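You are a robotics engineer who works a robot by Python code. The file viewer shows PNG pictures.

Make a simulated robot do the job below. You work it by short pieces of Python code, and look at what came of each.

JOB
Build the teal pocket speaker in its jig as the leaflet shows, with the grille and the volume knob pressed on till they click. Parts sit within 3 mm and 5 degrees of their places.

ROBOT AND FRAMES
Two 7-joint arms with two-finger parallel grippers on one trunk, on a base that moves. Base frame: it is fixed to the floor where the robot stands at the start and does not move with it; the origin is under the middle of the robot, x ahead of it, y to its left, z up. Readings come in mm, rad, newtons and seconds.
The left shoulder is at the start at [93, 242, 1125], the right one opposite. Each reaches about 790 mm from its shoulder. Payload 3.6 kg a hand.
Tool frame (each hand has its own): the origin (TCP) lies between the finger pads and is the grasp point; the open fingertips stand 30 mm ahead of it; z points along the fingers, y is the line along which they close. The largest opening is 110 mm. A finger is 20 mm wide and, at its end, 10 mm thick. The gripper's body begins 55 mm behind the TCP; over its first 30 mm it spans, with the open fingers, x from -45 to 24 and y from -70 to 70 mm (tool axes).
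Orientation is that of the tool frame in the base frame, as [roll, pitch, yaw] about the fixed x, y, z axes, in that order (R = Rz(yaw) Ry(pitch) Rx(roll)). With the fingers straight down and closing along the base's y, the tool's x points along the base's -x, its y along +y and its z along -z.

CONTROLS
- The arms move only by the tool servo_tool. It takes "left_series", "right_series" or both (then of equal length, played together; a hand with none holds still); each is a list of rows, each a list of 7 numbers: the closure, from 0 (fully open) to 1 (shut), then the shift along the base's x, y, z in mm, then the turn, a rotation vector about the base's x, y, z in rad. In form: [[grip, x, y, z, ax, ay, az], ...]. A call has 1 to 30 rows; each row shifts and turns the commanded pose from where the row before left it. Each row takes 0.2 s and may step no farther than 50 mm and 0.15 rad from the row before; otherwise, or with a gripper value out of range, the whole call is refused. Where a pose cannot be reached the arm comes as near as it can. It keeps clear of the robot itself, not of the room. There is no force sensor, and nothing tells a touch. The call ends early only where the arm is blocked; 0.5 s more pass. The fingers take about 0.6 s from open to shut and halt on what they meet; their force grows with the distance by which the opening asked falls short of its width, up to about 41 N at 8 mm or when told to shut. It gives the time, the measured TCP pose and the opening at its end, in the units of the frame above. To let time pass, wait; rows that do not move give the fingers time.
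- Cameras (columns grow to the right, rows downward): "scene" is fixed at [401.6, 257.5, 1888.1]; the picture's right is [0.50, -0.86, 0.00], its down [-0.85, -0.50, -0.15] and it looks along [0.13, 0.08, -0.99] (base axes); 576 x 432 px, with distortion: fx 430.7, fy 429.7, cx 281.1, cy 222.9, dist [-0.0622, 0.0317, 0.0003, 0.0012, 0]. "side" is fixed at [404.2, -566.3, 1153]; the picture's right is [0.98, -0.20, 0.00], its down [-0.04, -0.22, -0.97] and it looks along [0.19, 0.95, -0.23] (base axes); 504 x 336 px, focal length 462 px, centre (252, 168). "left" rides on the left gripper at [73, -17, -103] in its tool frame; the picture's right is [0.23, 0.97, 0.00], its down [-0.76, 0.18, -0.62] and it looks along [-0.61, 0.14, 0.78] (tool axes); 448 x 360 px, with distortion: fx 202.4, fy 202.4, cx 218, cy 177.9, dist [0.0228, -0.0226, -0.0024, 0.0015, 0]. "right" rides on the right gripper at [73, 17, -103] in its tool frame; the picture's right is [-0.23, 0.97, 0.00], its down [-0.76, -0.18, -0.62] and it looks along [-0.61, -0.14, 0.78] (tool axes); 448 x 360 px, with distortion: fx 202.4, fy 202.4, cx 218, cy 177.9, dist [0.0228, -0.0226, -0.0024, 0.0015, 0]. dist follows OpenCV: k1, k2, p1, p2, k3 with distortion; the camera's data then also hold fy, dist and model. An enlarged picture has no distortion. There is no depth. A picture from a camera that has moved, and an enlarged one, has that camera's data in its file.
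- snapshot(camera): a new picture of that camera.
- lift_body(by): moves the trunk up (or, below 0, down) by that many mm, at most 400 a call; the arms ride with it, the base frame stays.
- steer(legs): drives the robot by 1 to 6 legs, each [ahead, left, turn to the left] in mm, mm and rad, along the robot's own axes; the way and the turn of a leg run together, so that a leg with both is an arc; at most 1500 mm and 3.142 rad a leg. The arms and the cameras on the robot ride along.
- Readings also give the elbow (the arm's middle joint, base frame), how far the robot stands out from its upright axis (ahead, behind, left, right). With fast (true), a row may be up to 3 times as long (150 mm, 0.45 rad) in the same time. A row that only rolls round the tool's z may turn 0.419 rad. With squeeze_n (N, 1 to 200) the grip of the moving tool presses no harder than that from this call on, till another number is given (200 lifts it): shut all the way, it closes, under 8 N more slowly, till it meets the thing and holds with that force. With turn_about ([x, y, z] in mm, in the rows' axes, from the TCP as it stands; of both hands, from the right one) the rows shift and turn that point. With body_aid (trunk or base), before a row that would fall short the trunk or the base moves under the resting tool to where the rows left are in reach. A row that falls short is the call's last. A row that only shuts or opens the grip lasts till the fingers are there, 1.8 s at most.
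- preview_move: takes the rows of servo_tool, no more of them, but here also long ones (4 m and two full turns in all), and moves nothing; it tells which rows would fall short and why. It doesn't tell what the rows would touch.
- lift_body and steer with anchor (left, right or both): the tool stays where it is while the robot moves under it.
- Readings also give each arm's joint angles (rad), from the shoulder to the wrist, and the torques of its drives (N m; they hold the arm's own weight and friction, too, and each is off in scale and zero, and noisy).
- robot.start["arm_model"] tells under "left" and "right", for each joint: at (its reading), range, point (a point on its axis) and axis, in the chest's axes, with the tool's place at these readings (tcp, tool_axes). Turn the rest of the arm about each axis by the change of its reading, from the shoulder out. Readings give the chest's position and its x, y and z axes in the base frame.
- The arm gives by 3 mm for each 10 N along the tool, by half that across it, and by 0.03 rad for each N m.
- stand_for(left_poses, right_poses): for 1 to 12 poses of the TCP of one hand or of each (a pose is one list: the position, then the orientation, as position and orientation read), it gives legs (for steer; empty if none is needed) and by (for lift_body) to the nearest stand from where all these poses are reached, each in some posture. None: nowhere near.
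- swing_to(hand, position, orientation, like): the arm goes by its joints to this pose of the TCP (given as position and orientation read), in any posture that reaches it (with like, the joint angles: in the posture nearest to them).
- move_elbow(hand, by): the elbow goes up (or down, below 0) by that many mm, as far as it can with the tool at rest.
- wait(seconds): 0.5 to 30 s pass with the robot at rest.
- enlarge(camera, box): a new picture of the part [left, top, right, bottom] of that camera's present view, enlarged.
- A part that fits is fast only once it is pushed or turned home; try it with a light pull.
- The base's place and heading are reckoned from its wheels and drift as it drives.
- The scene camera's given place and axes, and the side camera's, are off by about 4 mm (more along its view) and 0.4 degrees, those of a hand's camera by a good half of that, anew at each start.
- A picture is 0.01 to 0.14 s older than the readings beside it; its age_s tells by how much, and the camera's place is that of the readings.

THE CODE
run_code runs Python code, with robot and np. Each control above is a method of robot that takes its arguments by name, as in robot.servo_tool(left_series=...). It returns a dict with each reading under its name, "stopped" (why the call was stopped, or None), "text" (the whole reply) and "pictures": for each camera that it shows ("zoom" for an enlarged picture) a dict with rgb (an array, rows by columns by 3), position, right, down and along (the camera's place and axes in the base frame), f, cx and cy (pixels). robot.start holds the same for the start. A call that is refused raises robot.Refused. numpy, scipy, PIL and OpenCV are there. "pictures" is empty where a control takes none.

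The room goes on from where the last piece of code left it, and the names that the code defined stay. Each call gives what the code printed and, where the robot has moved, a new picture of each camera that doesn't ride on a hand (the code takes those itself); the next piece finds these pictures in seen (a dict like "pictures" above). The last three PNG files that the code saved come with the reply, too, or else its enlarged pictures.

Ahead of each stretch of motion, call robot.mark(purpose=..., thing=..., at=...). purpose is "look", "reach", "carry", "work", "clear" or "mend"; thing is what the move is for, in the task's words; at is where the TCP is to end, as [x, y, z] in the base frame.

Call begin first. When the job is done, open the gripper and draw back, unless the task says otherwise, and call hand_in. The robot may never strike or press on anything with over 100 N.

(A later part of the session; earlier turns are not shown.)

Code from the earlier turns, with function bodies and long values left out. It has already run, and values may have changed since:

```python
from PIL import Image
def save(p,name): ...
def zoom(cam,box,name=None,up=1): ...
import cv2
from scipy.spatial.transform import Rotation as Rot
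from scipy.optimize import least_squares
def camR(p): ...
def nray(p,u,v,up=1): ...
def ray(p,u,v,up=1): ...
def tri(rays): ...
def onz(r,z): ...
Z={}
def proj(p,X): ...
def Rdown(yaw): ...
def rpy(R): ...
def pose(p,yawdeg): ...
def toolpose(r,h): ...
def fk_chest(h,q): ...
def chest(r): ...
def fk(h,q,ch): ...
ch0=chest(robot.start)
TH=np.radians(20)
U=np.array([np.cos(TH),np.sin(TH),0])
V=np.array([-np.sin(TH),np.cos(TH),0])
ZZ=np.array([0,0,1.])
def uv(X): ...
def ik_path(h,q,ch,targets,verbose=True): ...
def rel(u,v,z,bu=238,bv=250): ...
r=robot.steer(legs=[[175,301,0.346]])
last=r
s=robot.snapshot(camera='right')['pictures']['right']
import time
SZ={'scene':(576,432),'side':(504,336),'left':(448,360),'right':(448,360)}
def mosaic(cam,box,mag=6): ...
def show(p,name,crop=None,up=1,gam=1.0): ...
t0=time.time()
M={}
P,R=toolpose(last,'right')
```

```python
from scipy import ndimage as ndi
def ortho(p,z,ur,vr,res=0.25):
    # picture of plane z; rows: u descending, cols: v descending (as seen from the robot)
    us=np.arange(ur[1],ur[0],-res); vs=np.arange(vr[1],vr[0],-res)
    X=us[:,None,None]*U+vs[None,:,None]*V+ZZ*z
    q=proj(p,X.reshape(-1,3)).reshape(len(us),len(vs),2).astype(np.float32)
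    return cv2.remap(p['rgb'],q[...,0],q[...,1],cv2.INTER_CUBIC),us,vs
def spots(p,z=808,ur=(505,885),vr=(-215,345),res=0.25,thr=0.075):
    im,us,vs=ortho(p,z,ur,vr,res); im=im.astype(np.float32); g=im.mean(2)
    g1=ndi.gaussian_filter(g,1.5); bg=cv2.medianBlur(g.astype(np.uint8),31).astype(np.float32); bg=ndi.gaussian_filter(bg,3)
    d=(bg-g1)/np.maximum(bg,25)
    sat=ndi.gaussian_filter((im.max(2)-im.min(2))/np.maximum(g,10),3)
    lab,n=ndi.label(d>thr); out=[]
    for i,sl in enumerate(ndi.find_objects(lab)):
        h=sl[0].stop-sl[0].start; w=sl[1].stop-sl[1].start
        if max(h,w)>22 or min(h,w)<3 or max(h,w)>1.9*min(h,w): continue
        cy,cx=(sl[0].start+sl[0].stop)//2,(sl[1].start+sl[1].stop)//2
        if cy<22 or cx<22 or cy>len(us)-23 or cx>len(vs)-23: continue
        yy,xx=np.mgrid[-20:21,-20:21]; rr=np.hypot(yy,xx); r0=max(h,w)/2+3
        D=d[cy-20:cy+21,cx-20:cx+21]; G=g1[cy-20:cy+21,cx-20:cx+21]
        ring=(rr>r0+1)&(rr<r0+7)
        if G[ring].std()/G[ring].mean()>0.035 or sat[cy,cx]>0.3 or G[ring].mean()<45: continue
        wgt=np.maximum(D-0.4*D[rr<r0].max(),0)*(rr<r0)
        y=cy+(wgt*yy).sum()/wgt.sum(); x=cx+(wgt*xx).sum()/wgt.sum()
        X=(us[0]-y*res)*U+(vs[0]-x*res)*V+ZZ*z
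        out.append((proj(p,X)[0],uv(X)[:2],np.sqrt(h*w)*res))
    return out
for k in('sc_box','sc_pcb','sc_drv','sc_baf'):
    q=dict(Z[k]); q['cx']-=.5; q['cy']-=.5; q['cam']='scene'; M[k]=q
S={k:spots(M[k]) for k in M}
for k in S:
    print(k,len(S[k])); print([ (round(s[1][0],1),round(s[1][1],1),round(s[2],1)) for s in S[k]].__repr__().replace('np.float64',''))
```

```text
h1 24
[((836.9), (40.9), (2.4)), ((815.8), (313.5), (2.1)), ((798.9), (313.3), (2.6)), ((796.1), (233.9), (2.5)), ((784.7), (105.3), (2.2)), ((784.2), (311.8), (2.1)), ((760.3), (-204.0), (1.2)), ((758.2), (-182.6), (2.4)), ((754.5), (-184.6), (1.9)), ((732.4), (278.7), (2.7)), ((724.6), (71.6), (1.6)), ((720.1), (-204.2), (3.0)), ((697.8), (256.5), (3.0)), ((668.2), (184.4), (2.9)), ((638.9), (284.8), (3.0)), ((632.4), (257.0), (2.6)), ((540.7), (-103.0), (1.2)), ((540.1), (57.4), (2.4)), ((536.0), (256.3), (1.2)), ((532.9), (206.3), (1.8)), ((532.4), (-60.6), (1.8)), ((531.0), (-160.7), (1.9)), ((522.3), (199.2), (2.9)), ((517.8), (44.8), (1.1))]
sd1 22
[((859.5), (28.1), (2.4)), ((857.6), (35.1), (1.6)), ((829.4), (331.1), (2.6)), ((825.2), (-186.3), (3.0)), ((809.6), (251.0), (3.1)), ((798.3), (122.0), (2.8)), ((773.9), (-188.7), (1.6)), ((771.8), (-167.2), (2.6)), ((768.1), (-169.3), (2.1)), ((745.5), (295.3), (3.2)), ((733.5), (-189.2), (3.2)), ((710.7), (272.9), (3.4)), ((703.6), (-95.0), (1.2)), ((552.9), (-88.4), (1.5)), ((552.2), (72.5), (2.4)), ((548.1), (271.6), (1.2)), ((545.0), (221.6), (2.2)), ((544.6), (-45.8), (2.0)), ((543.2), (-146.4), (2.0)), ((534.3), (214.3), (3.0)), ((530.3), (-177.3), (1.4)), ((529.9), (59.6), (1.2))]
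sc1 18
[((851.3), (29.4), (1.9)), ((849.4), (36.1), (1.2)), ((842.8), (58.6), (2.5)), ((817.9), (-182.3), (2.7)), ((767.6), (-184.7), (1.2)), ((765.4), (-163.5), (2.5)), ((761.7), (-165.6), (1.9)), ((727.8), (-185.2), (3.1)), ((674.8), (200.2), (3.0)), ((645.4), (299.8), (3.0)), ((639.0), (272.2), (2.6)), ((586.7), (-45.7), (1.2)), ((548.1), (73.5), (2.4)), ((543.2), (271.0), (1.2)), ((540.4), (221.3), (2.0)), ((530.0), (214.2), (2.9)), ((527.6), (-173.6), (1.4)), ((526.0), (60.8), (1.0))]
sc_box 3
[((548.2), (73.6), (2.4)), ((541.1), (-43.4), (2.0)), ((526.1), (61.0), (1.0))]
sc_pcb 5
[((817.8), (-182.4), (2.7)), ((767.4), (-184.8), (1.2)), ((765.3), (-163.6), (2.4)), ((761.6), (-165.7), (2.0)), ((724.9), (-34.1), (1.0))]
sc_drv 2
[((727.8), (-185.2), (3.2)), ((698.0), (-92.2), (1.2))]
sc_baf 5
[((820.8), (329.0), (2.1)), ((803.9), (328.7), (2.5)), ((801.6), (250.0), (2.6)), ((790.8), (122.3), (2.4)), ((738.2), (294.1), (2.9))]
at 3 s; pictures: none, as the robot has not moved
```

```python
for k in('sd_box','sd_r','sd_mid','sd_baf'):
    q=dict(Z[k]); q['cx']-=.5; q['cy']-=.5; q['cam']='side'; M[k]=q
for k in M: M[k]['given']=(np.array(M[k]['position'],float),camR(M[k]))
def setpose(p,t,R): p['position']=t; p['right'],p['down'],p['along']=R[:,0],R[:,1],R[:,2]
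# spot tracks
SP=[]; OBS=[]  # OBS: (view, pointkey, px, sigma)
offs={'h1':np.array([-7,-15.5]),'sd1':None}
def addspots(view,det,off,tol=3.5,new=True):
    n=0
    for px,xy,sz in det:
        xy=xy+off(xy); d=[np.linalg.norm(xy-s) for s in SP]
        if d and min(d)<tol: i=int(np.argmin(d)); n+=1
        elif new and not(d and min(d)<3): SP.append(xy.copy()); i=len(SP)-1
        else: continue
        OBS.append((view,i,px,0.5))
    return n
print(addspots('h1',S['h1'],lambda x:np.zeros(2),tol=.1))
osc=lambda x:np.array([-7.6+(x[0]-540)*0.007+x[1]*0.003,-16.5+x[1]*0.008-(x[0]-540)*0.004])
osd=lambda x:np.array([-12-(x[0]-540)*0.007,-15-(x[0]-540)*0.004])
for k in('sc1','sc_box','sc_pcb','sc_drv','sc_baf'): print(k,addspots(k,S[k],osc,2.5),len(S[k]))
print(addspots('sd1',S['sd1'],osd,2.5),len(S['sd1']))
PT={}
def addpt(name,obs,sig=1.0):
    for v,x,y in obs: OBS.append((v,name,np.array([x,y],float),sig))
    PT[name]=uv(tri([ray(M[v],x,y) for v,x,y in obs])[0])
h=lambda v,x,y:(v,(x-.5)/2,(y-.5)/2)
addpt('jig_nn',[h('sc_box',1034,688),h('sd_box',574,556),('h1',376,425)])
addpt('jig_pn',[h('sc_box',1089,345),h('sd_box',890,477),('h1',523,651)])
addpt('jig_np',[h('sc_box',47,511),h('sd_box',121,235),('h1',976,244)])
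addpt('jig_pp',[h('sc_box',112,165),('h1',1071,507)])
addpt('baf1',[h('sc_baf',128,356),h('sd_baf',119,146),('h1',1559,903)])
addpt('baf2',[h('sc_baf',171,141),h('sd_baf',309,112),('h1',1573,1000)])
addpt('baf3',[h('sc_baf',1001,284),h('sd_baf',850,336),('h1',1181,1075)])
addpt('baf4',[h('sc_baf',962,500),h('sd_baf',648,379),('h1',1144,988)])
addpt('rib1',[h('sc_box',171,214),h('sd_box',384,93),('h1',988,498)])
addpt('rib2',[h('sc_box',394,254),h('sd_box',479,148),('h1',852,535)])
addpt('rib3',[h('sc_box',627,296),h('sd_box',589,210),('h1',716,571)])
addpt('rib4',[h('sc_box',813,331),h('sd_box',681,263),('h1',611,598)])
addpt('shaft',[h('sc_pcb',816,395),h('sd_r',751,170),('h1',538,1152)],2)
addpt('knobtop',[h('sc_baf',173,577),h('sd_mid',152,163),('h1',1489,813)],2)
B=np.stack([U,V,ZZ],1)   # table axes -> base
HE0=(np.array([73.,17,-103]),camR(dict(right=np.array([-0.2265,0.974,0]),down=np.array([-0.7615,-0.1769,-0.6236]),along=np.array([-0.6073,-0.1414,0.7818]))))
ST=dict(zmat=808.,he=np.zeros(6),pose={})
def rv(x): return Rot.from_rotvec(x).as_matrix()
def grp(v): return M[v]['cam'] if M[v]['cam'] in('scene','side') else v
EXTRA=[]  # functions(env)->residuals
def tcpread(v):
    r=M[v]['read']; P,R=toolpose(r,'right'); return M[v].get('tcp',(P,R))
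def bundle(verbose=True,sp=0.8,sr=0.0015):
    gs=sorted({grp(o[0]) for o in OBS}); rep={grp(v):v for v in M}
    cnt={}
    for o in OBS: cnt.setdefault(o[1],set()).add(grp(o[0]))
    sid=[i for i in range(len(SP)) if i in cnt]; names=[n for n in PT if n in cnt]
    x0=np.r_[ST['zmat'],ST['he'],np.concatenate([ST['pose'].get(g,np.zeros(6)) for g in gs]),np.concatenate([SP[i] for i in sid]),np.concatenate([PT[n] for n in names])]
    idx={k:j for j,k in enumerate(sid+names)}
    vo={}
    for o in OBS: vo.setdefault(o[0],[]).append(o)
    vo={v:(np.array([idx[o[1]] for o in l]),np.array([o[2] for o in l]),np.array([o[3] for o in l])) for v,l in vo.items()}
    def unpack(x):
        a=7+6*len(gs); b=a+2*len(sid)
        X=np.vstack([np.c_[x[a:b].reshape(-1,2),np.full(len(sid),x[0])],x[b:].reshape(-1,3)])
        ps={}
        for j,g in enumerate(gs):
            d=x[7+6*j:13+6*j]; t,R=M[rep[g]]['given']; ps[g]=(t+d[:3],rv(d[3:]/1000)@R,d)
        he=(HE0[0]+x[1:4],rv(x[4:7]/1000)@HE0[1])
        return X,ps,he
    def res(x,detail=False):
        X,ps,he=unpack(x); Xb=X@B.T; out=[]; det={}
        for v,(ii,px,sg) in vo.items():
            t,R,_=ps[grp(v)]; c=(Xb[ii]-t)@R; p=M[v]
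            e=np.c_[c[:,0]/c[:,2]*p['f']+p['cx'],c[:,1]/c[:,2]*p['f']+p['cy']]-px
            out.append((e/sg[:,None]).ravel()); det[v]=e
        for g in gs:
            t,R,d=ps[g]
            if g in('scene','side'): out.append(d/np.array([20,20,4,7,7,15]))
            else:
                P,Rt=tcpread(g); e1=t-(P+Rt@he[0]); e2=Rot.from_matrix(R@(Rt@he[1]).T).as_rotvec()
                out.append(e1/sp); out.append(e2/sr); det['tcp '+g]=np.r_[e1,e2*1000]
        if 'scene' in ps and 'side' in ps:
            out.append([(np.linalg.norm(ps['scene'][0]-ps['side'][0])-1104.1)/6])
        out.append(x[1:4]/2.5); out.append(x[4:7]/4.5)
        env=dict(X={k:X[j] for k,j in idx.items()},ps=ps,he=he,zmat=x[0])
        for f in EXTRA: out.append(np.ravel(f(env)))
        return det if detail else np.concatenate(out)
    s=least_squares(res,x0,loss='soft_l1',f_scale=2.5,x_scale='jac',max_nfev=40); x=s.x
    X,ps,he=unpack(x); ST['zmat']=x[0]; ST['he']=x[1:7]; ST['HE']=he
    for g in gs: ST['pose'][g]=ps[g][2]
    for v in M:
        if grp(v) in ps: setpose(M[v],*ps[grp(v)][:2])
    for i in sid: SP[i]=X[idx[i]][:2].copy()
    for n in names: PT[n]=X[idx[n]].copy()
    det=res(x,True); ST['det']=det
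    if verbose:
        print('zmat',round(x[0],2),'he',x[1:7],'cost',round(s.cost,1))
        for g in gs: print(' pose',g,ps[g][2],det.get('tcp '+g,''))
        print(' rms/max',{v:(round(float(np.sqrt((e**2).mean())),2),round(float(np.abs(e).max()),1)) for v,e in det.items() if not v.startswith('tcp')})
bundle()
for n in PT: print(n,PT[n])
```

```text
0
sc1 13 18
sc_box 3 3
sc_pcb 4 5
sc_drv 1 2
sc_baf 5 5
22 22
zmat 810.77 he [-0.18  0.23  0.28 -2.52  1.03 -0.47] cost 14.3
 pose h1 [ 0.66  0.13 -1.96 -1.21 -0.09  0.73] [ 0.01  0.03 -0.03  0.22  0.2   0.05]
 pose scene [ -2.06 -11.     0.96  -4.56  -0.43  -3.68] 
 pose side [-3.72 -7.14 -0.24 -0.8   2.45  0.51] 
 rms/max {'h1': (0.32, 1.4), 'sc1': (0.1, 0.2), 'sc_box': (0.61, 2.1), 'sc_pcb': (0.28, 0.7), 'sc_drv': (0.01, 0.0), 'sc_baf': (0.44, 1.3), 'sd1': (0.07, 0.2), 'sd_box': (0.39, 0.8), 'sd_baf': (0.33, 0.8), 'sd_r': (0.35, 0.4), 'sd_mid': (0.39, 0.5)}
jig_nn [549.47 -51.97 826.64]
jig_pn [621.79 -52.68 826.85]
jig_np [550.98 155.29 826.13]
jig_pp [624.63 154.34 822.28]
baf1 [815.17 292.17 814.47]
baf2 [864.77 291.6  814.78]
baf3 [863.82 107.53 814.41]
baf4 [814.32 107.73 814.43]
rib1 [611.65 139.11 854.87]
rib2 [611.3   92.95 854.94]
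rib3 [610.92  44.97 854.82]
rib4 [610.31   6.91 854.83]
shaft [ 806.3  -165.42  859.98]
knobtop [764.59 271.19 824.55]
at 3 s; pictures: none, as the robot has not moved
```

```python
OBS[:]=[o for o in OBS if o[1]!='jig_pp']; PT.pop('jig_pp'); bundle(False)
from PIL import ImageDraw
def W(u,v,z): return u*U+v*V+z*ZZ
def oview(p,z,ur,vr,res=0.125,step=10,gam=.75,lines=True):
    im,us,vs=ortho(p,z,ur,vr,res); im=Image.fromarray((255*(im/255.)**gam).astype(np.uint8)); d=ImageDraw.Draw(im,'RGBA')
    for u in np.arange(np.ceil(ur[0]/step)*step,ur[1],step):
        y=(ur[1]-u)/res; d.line([0,y,im.width if lines else 12,y],fill=(255,255,0,70 if lines else 255)); d.text((2,y),f'{u:g}',fill=(255,255,0,255))
    for v in np.arange(np.ceil(vr[0]/step)*step,vr[1],step):
        x=(vr[1]-v)/res; d.line([x,0,x,im.height if lines else 12],fill=(255,255,0,70 if lines else 255)); d.text((x+2,2),f'{v:g}',fill=(255,255,0,255))
    return np.array(im)
def stack(ims,name,axis=0): Image.fromarray(np.concatenate(ims,axis)).save(name)
stack([oview(M[k],858.8,(550,622),(-55,155)) for k in('h1','sc_box')],'a.png')
show(M['h1'],'b.png',crop=(350,380,800,680),up=3.5,gam=.6)
show(M['h1'],'c.png',crop=(650,270,1100,570),up=3.5,gam=.7)
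```

```text
at 3 s; pictures: a.png, b.png, c.png
```

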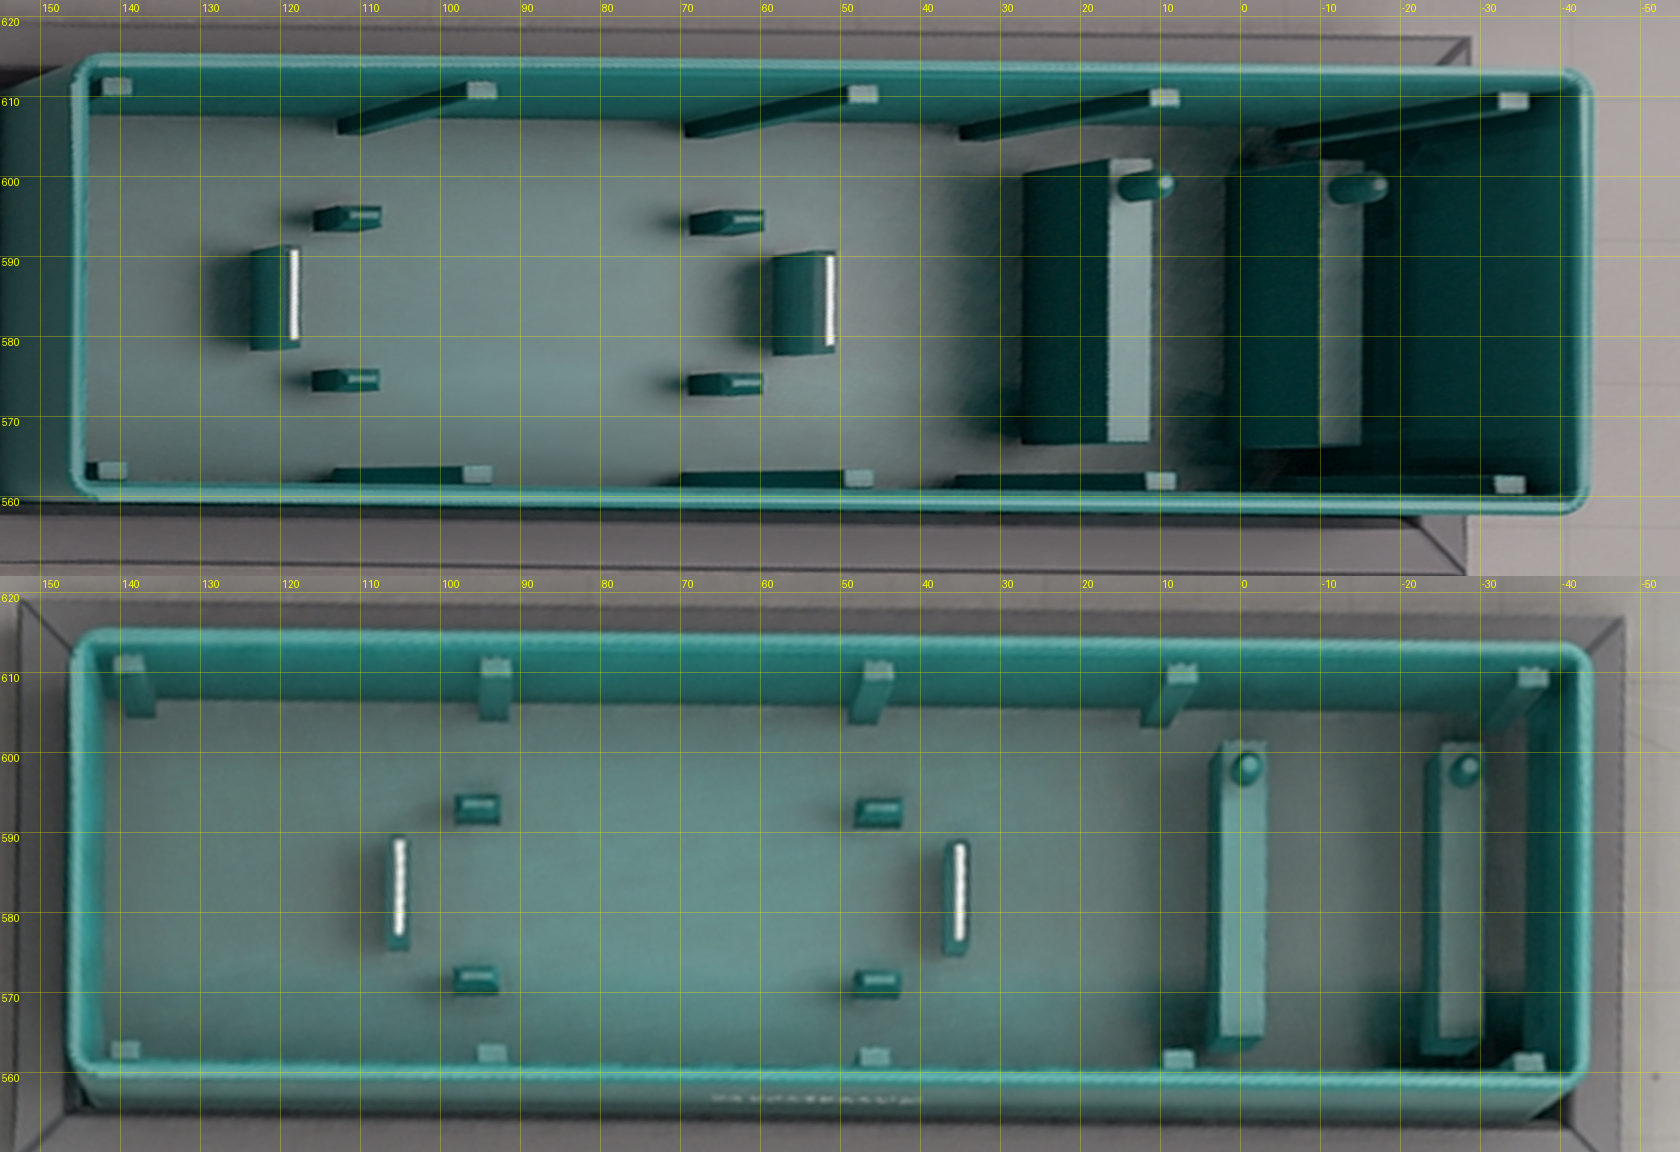

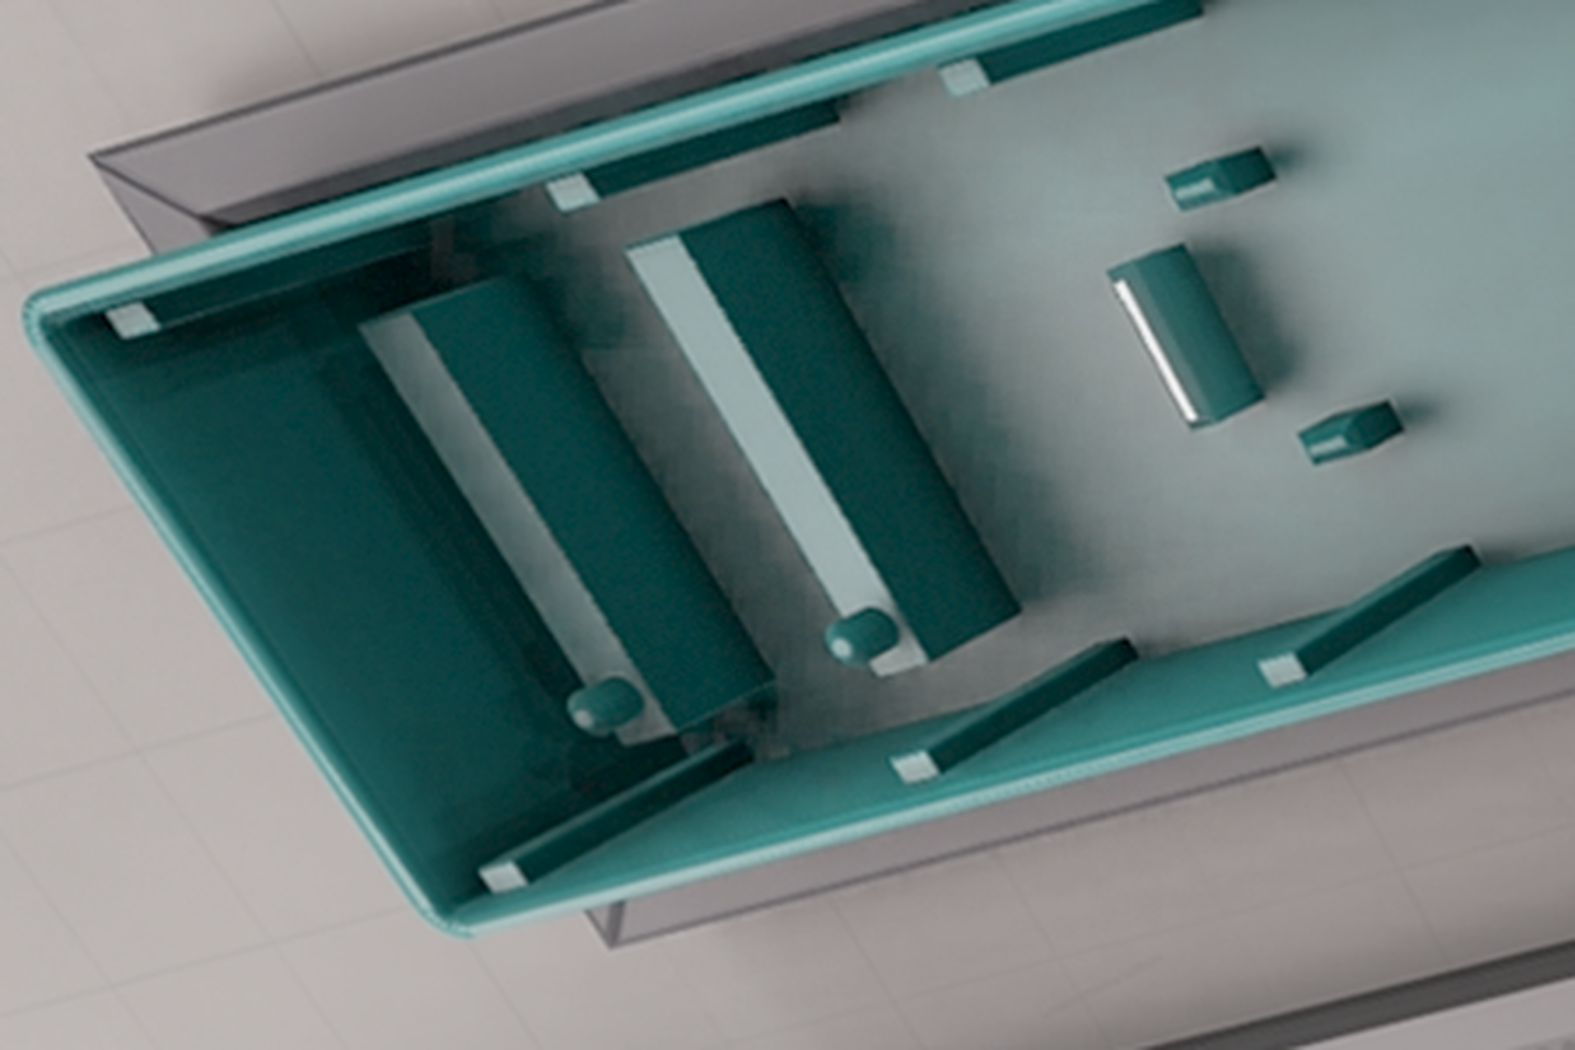

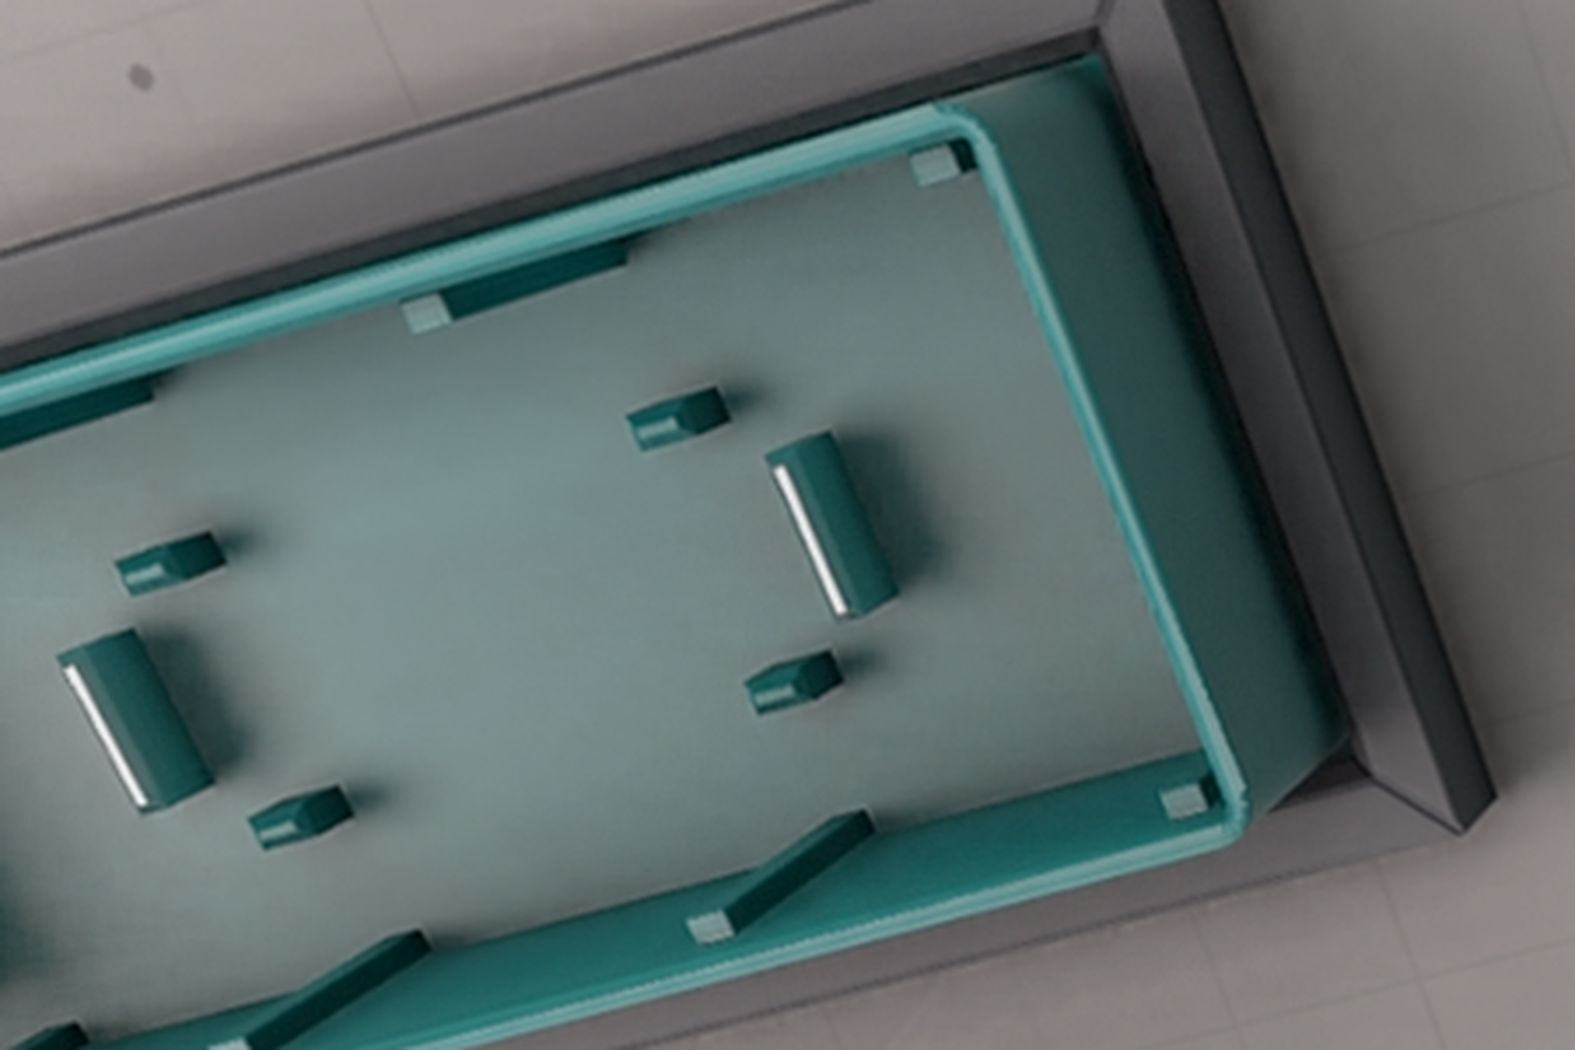

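```python
def o2p(view,x,y,z,ur,vr,res=0.125):
    q=proj(M[view],W(ur[1]-y*res,vr[1]-x*res,z))[0]; return (view,q[0],q[1])
F={'conL':((294,294),(400,887)),'conR':((830,301),(960,892)),'tabLF':((364,215),(478,804)),'tabLN':((362,380),(477,976)),'tabRF':((748,219),(881,808)),'tabRN':((747,383),(879,980)),
'pinL':((1166,183),(1249,764)),'pinR':((1380,184),(1470,765)),'rail1a':((1108,440),(1221,1036)),'rail1b':((1151,440),(1263,1036)),'rail1c':((1110,160),(1225,742)),'floor':((1022,443),(1208,1050)),
'rib5':((1514,101),(1533,678)),'ribn1':((112,470),(125,1050)),'ribn2':((478,474),(492,1053)),'ribn3':((859,478),(875,1057)),'ribn4':((1160,481),(1179,1059)),'ribn5':((1510,485),(1529,1062))}
for n,(a,b) in F.items():
    ob=[o2p('h1',a[0]-.5,a[1]-.5,858.8,(550,622),(-55,155)),o2p('sc_box',b[0]-.5,b[1]-576.5,858.8,(550,622),(-55,155))]
    X,e=tri([ray(M[v],x,y) for v,x,y in ob]); print(n,uv(X),round(e[0],2))
    if n.startswith('rib'): addpt(n,ob)
    else: PT[n]=uv(X)
bundle()
show(M['sd1'],'a.png',crop=(1000,160,1250,310),up=5,gam=.8)
stack([oview(M[k],820,(785,830),(-5,90),res=.1) for k in('sc1','h1')],'b.png')
zl=zoom('scene',[192,8,240,44],'c.png',2)
```

```text
conL [587.26 105.38 825.42] 0.07
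conR [586.43  33.16 825.87] 0.06
tabLF [598.11  95.32 823.99] 0.02
tabLN [575.83  95.46 823.72] 0.06
tabRF [597.58  43.25 823.98] 0.01
tabRN [575.33  43.51 824.23] 0.02
pinL [600.99  -2.78 840.3 ] 0.06
pinR [600.9  -30.93 840.03] 0.07
rail1a [567.35   0.08 832.82] 0.14
rail1b [567.31  -5.25 833.41] 0.17
rail1c [604.83  -0.43 832.51] 0.1
floor [567.33   0.12 814.16] 0.05
rib5 [609.87 -37.04 855.04] 0.01
ribn1 [563.3  139.62 854.41] 0.05
ribn2 [562.83  93.56 854.84] 0.0
ribn3 [562.33  45.5  854.89] 0.0
ribn4 [562.02   7.35 854.66] 0.07
ribn5 [561.56 -36.51 855.11] 0.12
zmat 810.71 he [-0.18  0.23  0.27 -2.54  1.03 -0.48] cost 14.4
 pose h1 [ 0.66  0.14 -1.96 -1.19 -0.08  0.73] [ 0.01  0.03 -0.03  0.22  0.2   0.05]
 pose scene [ -2.34 -11.11   0.96  -4.46  -0.69  -3.69] 
 pose side [-3.74 -7.24 -0.25 -0.81  2.44  0.5 ] 
 rms/max {'h1': (0.3, 1.4), 'sc1': (0.1, 0.2), 'sc_box': (0.51, 2.1), 'sc_pcb': (0.29, 0.7), 'sc_drv': (0.0, 0.0), 'sc_baf': (0.44, 1.3), 'sd1': (0.07, 0.2), 'sd_box': (0.39, 0.8), 'sd_baf': (0.33, 0.8), 'sd_r': (0.35, 0.4), 'sd_mid': (0.4, 0.5)}
at 3 s; pictures: a.png, b.png, c.png
```

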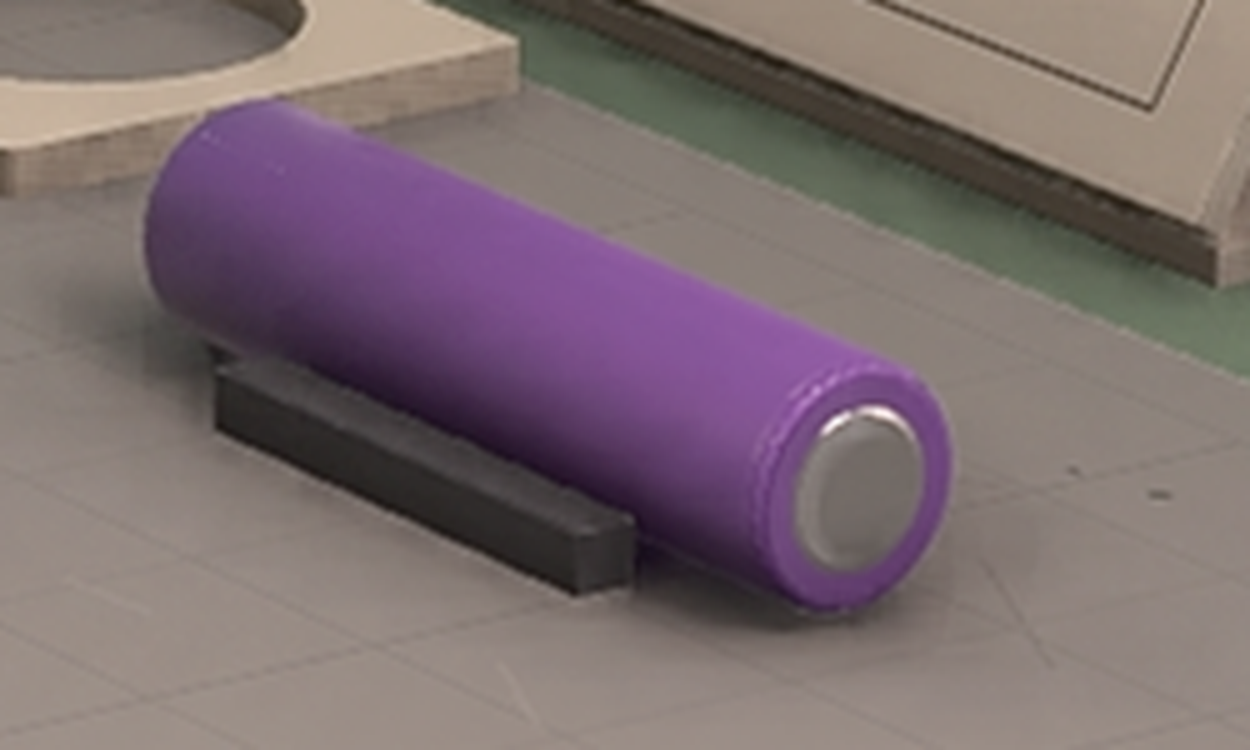

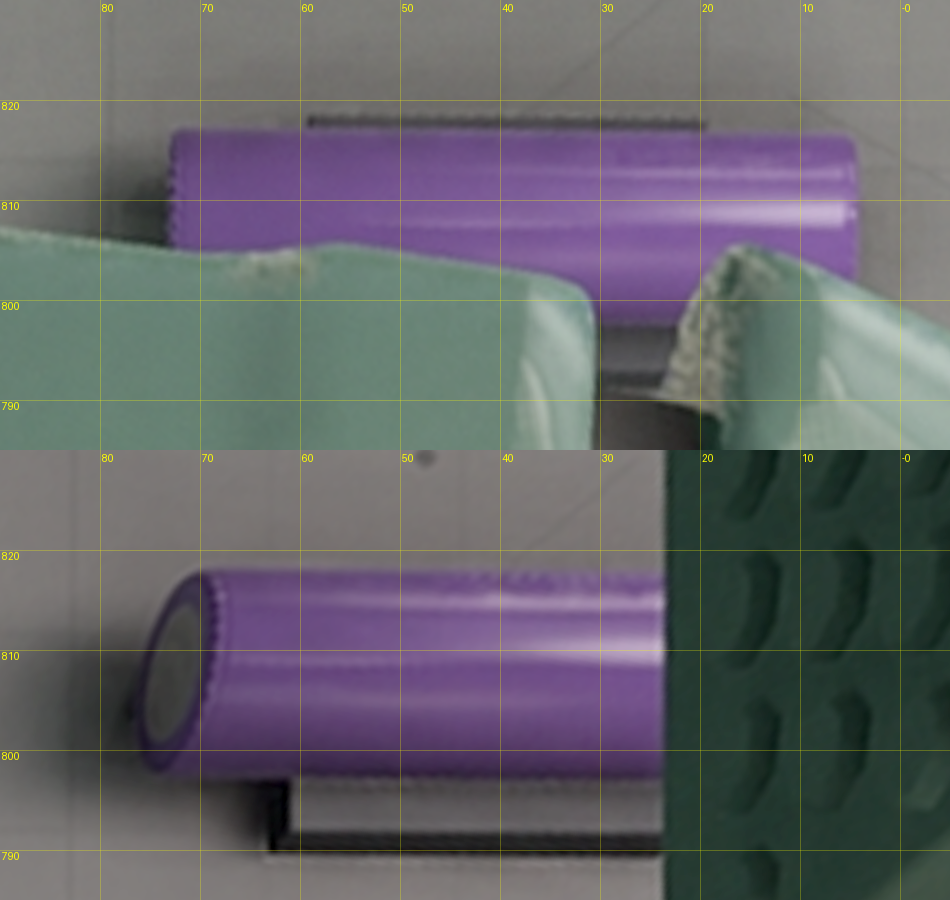

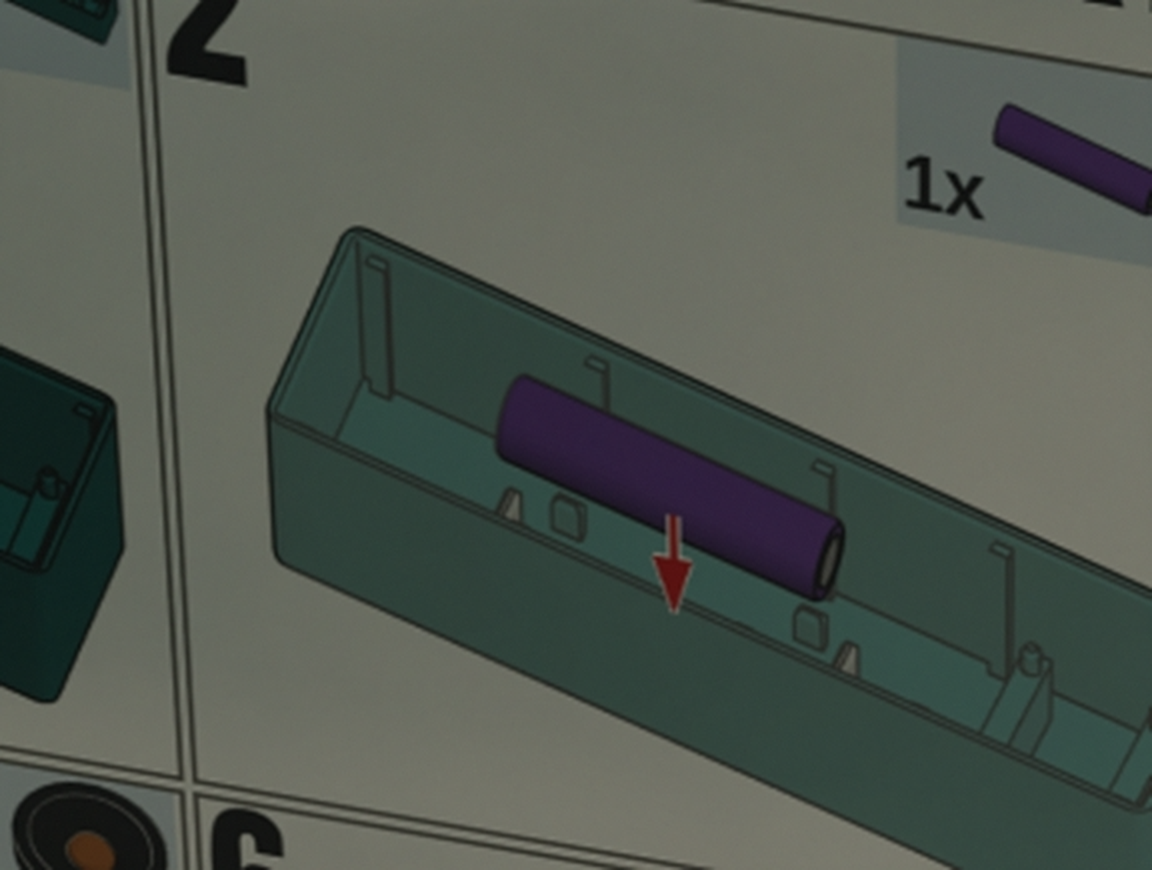

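```python
BOXYAW=-0.58
def Rt(yaw): return Rdown(TH+np.radians(yaw))      # yaw in bench axes
P,R=toolpose(last,'right')
CMD=dict(p=(P+fk('right',last['right_joint angles'],chest(last))[0])/2,R=Rdown(0.340),g=0.0)
LOG=[]
def yawof(R): return np.degrees(np.arctan2(-R[:,1]@U,R[:,1]@V))
def gof(w): return float(np.clip(1-w/110,0,1))
def plan(wps,width=None,vmax=42,wmax=0.13,gspan=(0,1),blend=35,nmin=2,tail=0):
    # wps: list of (uvz, R or None); rounded corners, eased speed
    ps=[CMD['p']]+[W(*w[0]) for w in wps]; Rs=[CMD['R']]
    for w in wps: Rs.append(Rs[-1] if w[1] is None else w[1])
    rvs=[np.zeros(3)]
    for a,b in zip(Rs[:-1],Rs[1:]): rvs.append(rvs[-1]+Rot.from_matrix(b@a.T).as_rotvec())
    Q=np.c_[np.array(ps),np.array(rvs)]; D=[Q[0]]
    for i in range(1,len(Q)-1):
        a,b,c=Q[i-1],Q[i],Q[i+1]
        fa=min(.5,blend/max(np.linalg.norm((b-a)[:3]),1e-6)); fc=min(.5,blend/max(np.linalg.norm((c-b)[:3]),1e-6))
        s,e=b+(a-b)*fa,b+(c-b)*fc
        for t in np.linspace(0,1,12): D.append((1-t)**2*s+2*t*(1-t)*b+t*t*e)
    D.append(Q[-1]); D=np.array(D); d=np.diff(D,axis=0)
    L=np.r_[0,np.cumsum(np.maximum(np.maximum(np.linalg.norm(d[:,:3],axis=1)/vmax,np.linalg.norm(d[:,3:],axis=1)/wmax),1e-9))]
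    n=max(nmin,int(np.ceil(L[-1]))); 
    while True:
        k=np.arange(n); w=np.minimum(1,np.minimum((k+1)/3,(n-k)/3))
        if w.sum()>=L[-1]: break
        n+=1
    s=np.r_[0,np.cumsum(w)]/w.sum()*L[-1]
    T=np.stack([np.interp(s,L,D[:,j]) for j in range(6)],1)
    g1=CMD['g'] if width is None else gof(width); rows=[]; Rc=CMD['R']
    for i in range(n):
        f=np.clip(((i+1)/n-gspan[0])/(gspan[1]-gspan[0]),0,1); dr=T[i+1,3:]-T[i,3:]
        if i==n-1: dr=Rot.from_matrix(Rs[-1]@Rc.T).as_rotvec()
        Rc=rv(dr)@Rc
        rows.append([float(CMD['g']+(g1-CMD['g'])*f)]+[float(x) for x in np.r_[T[i+1,:3]-T[i,:3],dr]])
    rows+=[[g1,0,0,0,0,0,0]]*tail
    return rows
def report(r):
    P,R=toolpose(r,'right'); Pf=fk('right',r['right_joint angles'],chest(r))[0]
    print(f"t={r['time']} stop={r['stopped']} cmd",uv(CMD['p']),'yaw',round(yawof(CMD['R']),2),'| read-cmd',uv(P-CMD['p']),'fk-cmd',uv(Pf-CMD['p']),'rot(deg)',uv(np.degrees(Rot.from_matrix(R@CMD['R'].T).as_rotvec())),'w',r['right_gripper_width'])
    print('   q',r['right_joint angles'],'tau',r['right_joint torques'],'chest',r['chest position'])
def run(rows,**kw):
    global last
    for i in range(0,len(rows),30):
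        ch=rows[i:i+30]; r=robot.servo_tool(right_series=ch,**kw); last=r
        for x in ch: CMD['p']=CMD['p']+np.array(x[1:4]); CMD['R']=rv(x[4:7])@CMD['R']; CMD['g']=x[0]
        LOG.append((CMD['p'].copy(),CMD['R'].copy(),{k:v for k,v in r.items() if k!='pictures'}))
        if r['stopped']: print('STOPPED',r['text']); break
    report(r); return r
def mark(p,t,uvz): robot.mark(purpose=p,thing=t,at=[float(x) for x in W(*uvz)])
rows=plan([((807.4,39,960),Rt(-90.5)),((807.4,39,895),None)],width=40,blend=60)
print(len(rows)); pv=robot.preview_move(right_series=rows); print(pv['text'])
```

```text
16
every row is in reach
at 3 s; pictures: scene, side
```

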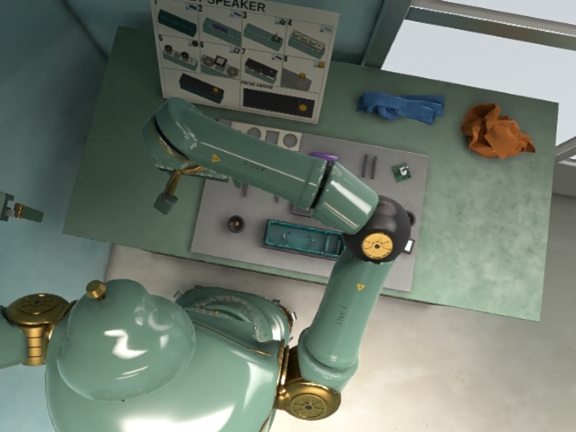

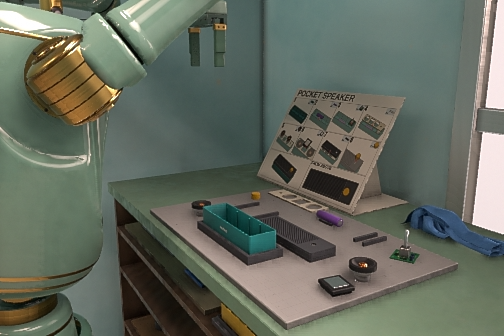

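```python
def newview(name,cam,box,mag=6):
    p=mosaic(cam,box,mag); p['given']=(np.array(p['position'],float),camR(p)); p['read']=last; p['cmd']=(CMD['p'].copy(),CMD['R'].copy()); M[name]=p
    if cam in('scene','side'):
        d=ST['pose'][cam]; setpose(p,p['given'][0]+d[:3],rv(d[3:]/1000)@p['given'][1])
    else:
        d=ST['pose']['h1']; R1=M['h1']['given'][1]; Rg=p['given'][1]
        setpose(p,p['given'][0]+Rg@R1.T@d[:3],Rg@R1.T@rv(d[3:]/1000)@R1)
    return p
M['h1']['cmd']=(CMD['p'].copy(),CMD['R'].copy())
newview('sd_f1','side',[165,15,249,71]); newview('h1f','right',[280,100,400,200])
mark('reach','battery',(807.4,39,847))
run(rows)
newview('h2','right',[60,0,400,235]); newview('sd2','side',[280,120,370,232])
show(M['h2'],'a.png',gam=.7); show(M['sd2'],'b.png',up=2); show(M['sd_f1'],'c.png',up=2)
```

```text
t=6.4 stop=None cmd [807.4  39.  895. ] yaw -90.5 | read-cmd [-1.94  0.71 -1.  ] fk-cmd [-1.7   0.29  0.32] rot(deg) [-0.23 -0.03 -0.01] w 40.3
   q [1.88, 0.593, -1.869, 1.405, -1.929, 1.614, -1.269] tau [16.76, -0.16, 7.22, -1.41, -0.02, -0.07, 0.07] chest [188.5, 344.3, 1129.1]
at 6 s; pictures: scene, side, b.png, c.png
```

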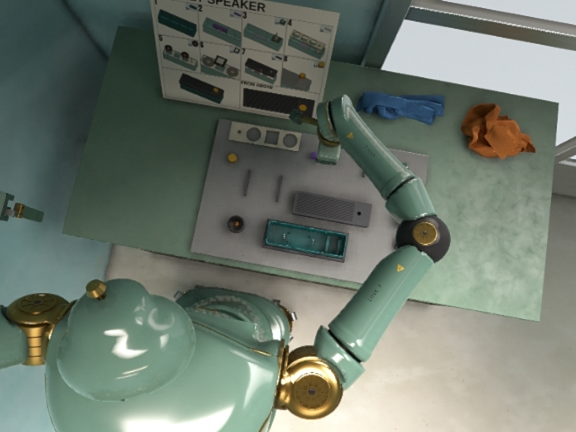

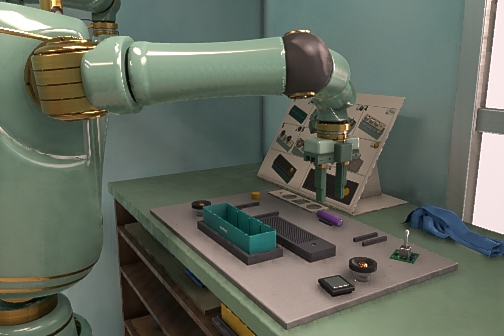

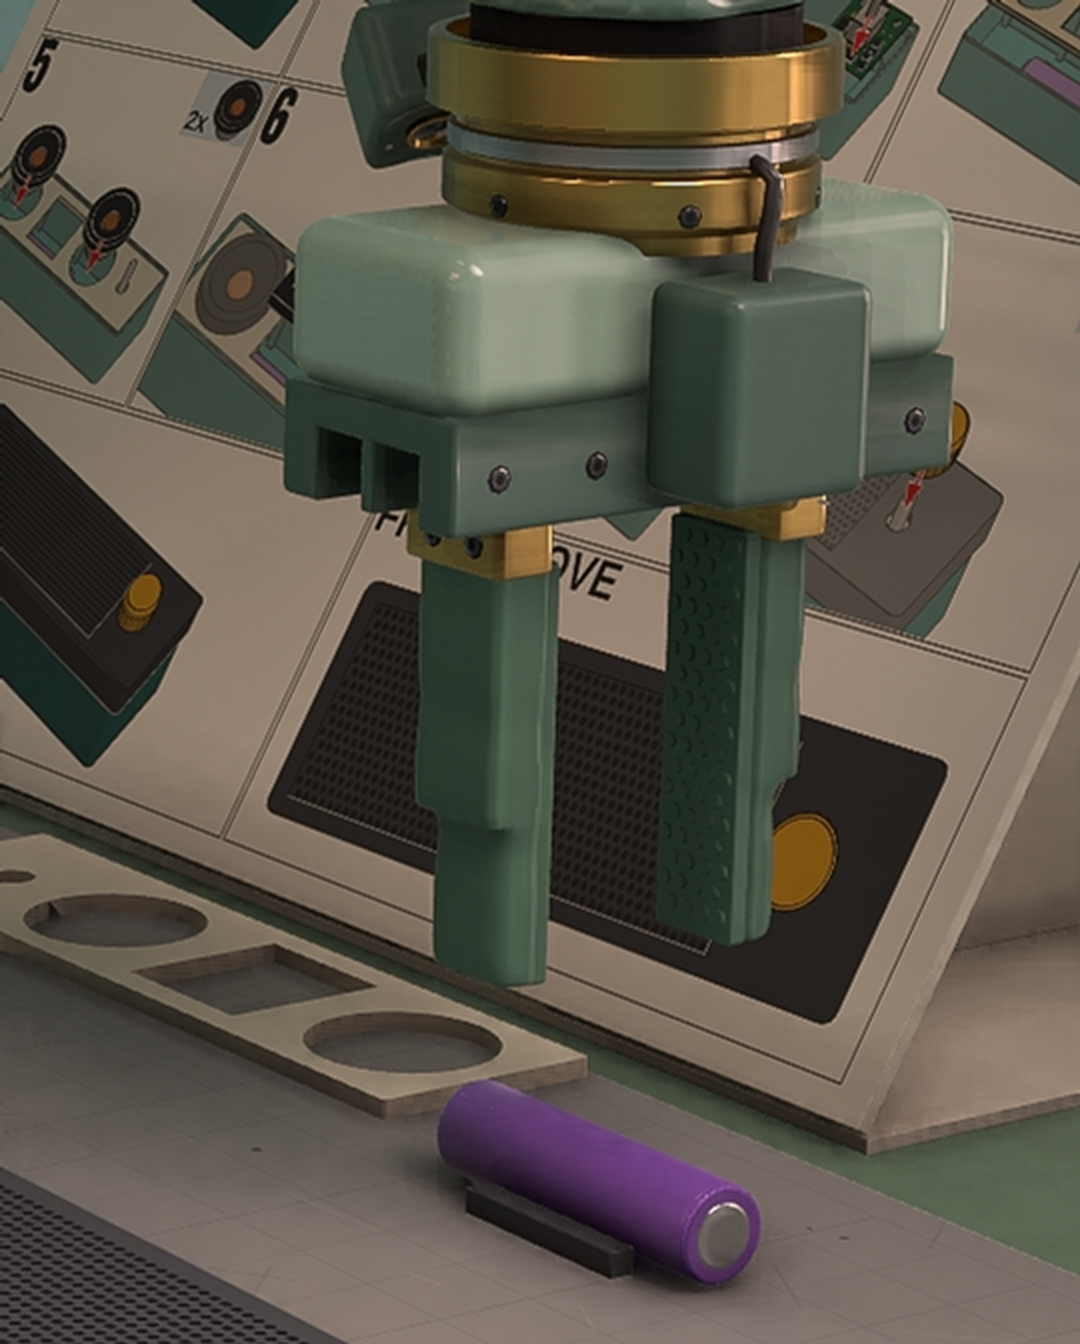

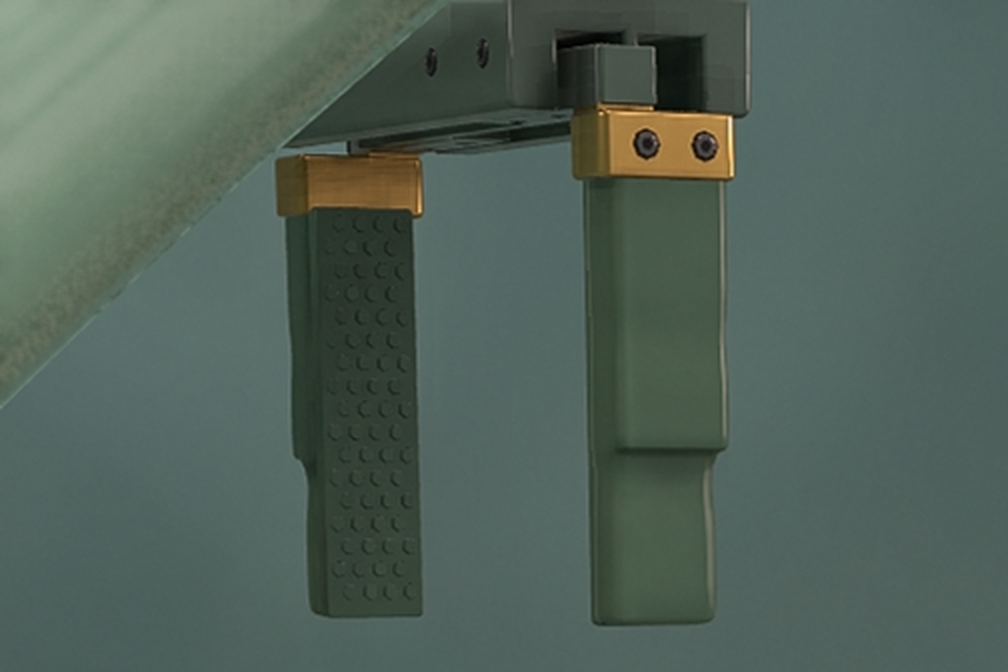

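```python
newview('sc2','scene',[185,110,435,295])
show(M['h2'],'a.png',gam=.7); show(M['sc2'],'b.png'); show(M['h1f'],'c.png',gam=.6,up=1.5)
for k in('h1','h2'):
    P,R=toolpose(M[k]['read'],'right'); g=M[k]['given']; c=M[k]['cmd']
    print(k,'cam in read',R.T@(g[0]-P),'in cmd',c[1].T@(g[0]-c[0]), Rot.from_matrix(R.T@g[1]@HE0[1].T).as_rotvec()*1000,Rot.from_matrix(c[1].T@g[1]@HE0[1].T).as_rotvec()*1000)
```

```text
h1 cam in read [  73.47   17.35 -104.65] in cmd [  72.69   18.1  -104.14] [-3.96  0.82  0.2 ] [-2.37  1.82 -0.39]
h2 cam in read [  73.93   16.3  -102.89] in cmd [  75.04   14.3  -101.6 ] [ 0.59  1.72 -0.29] [ 0.   -2.28 -0.15]
at 6 s; pictures: b.png, c.png
```

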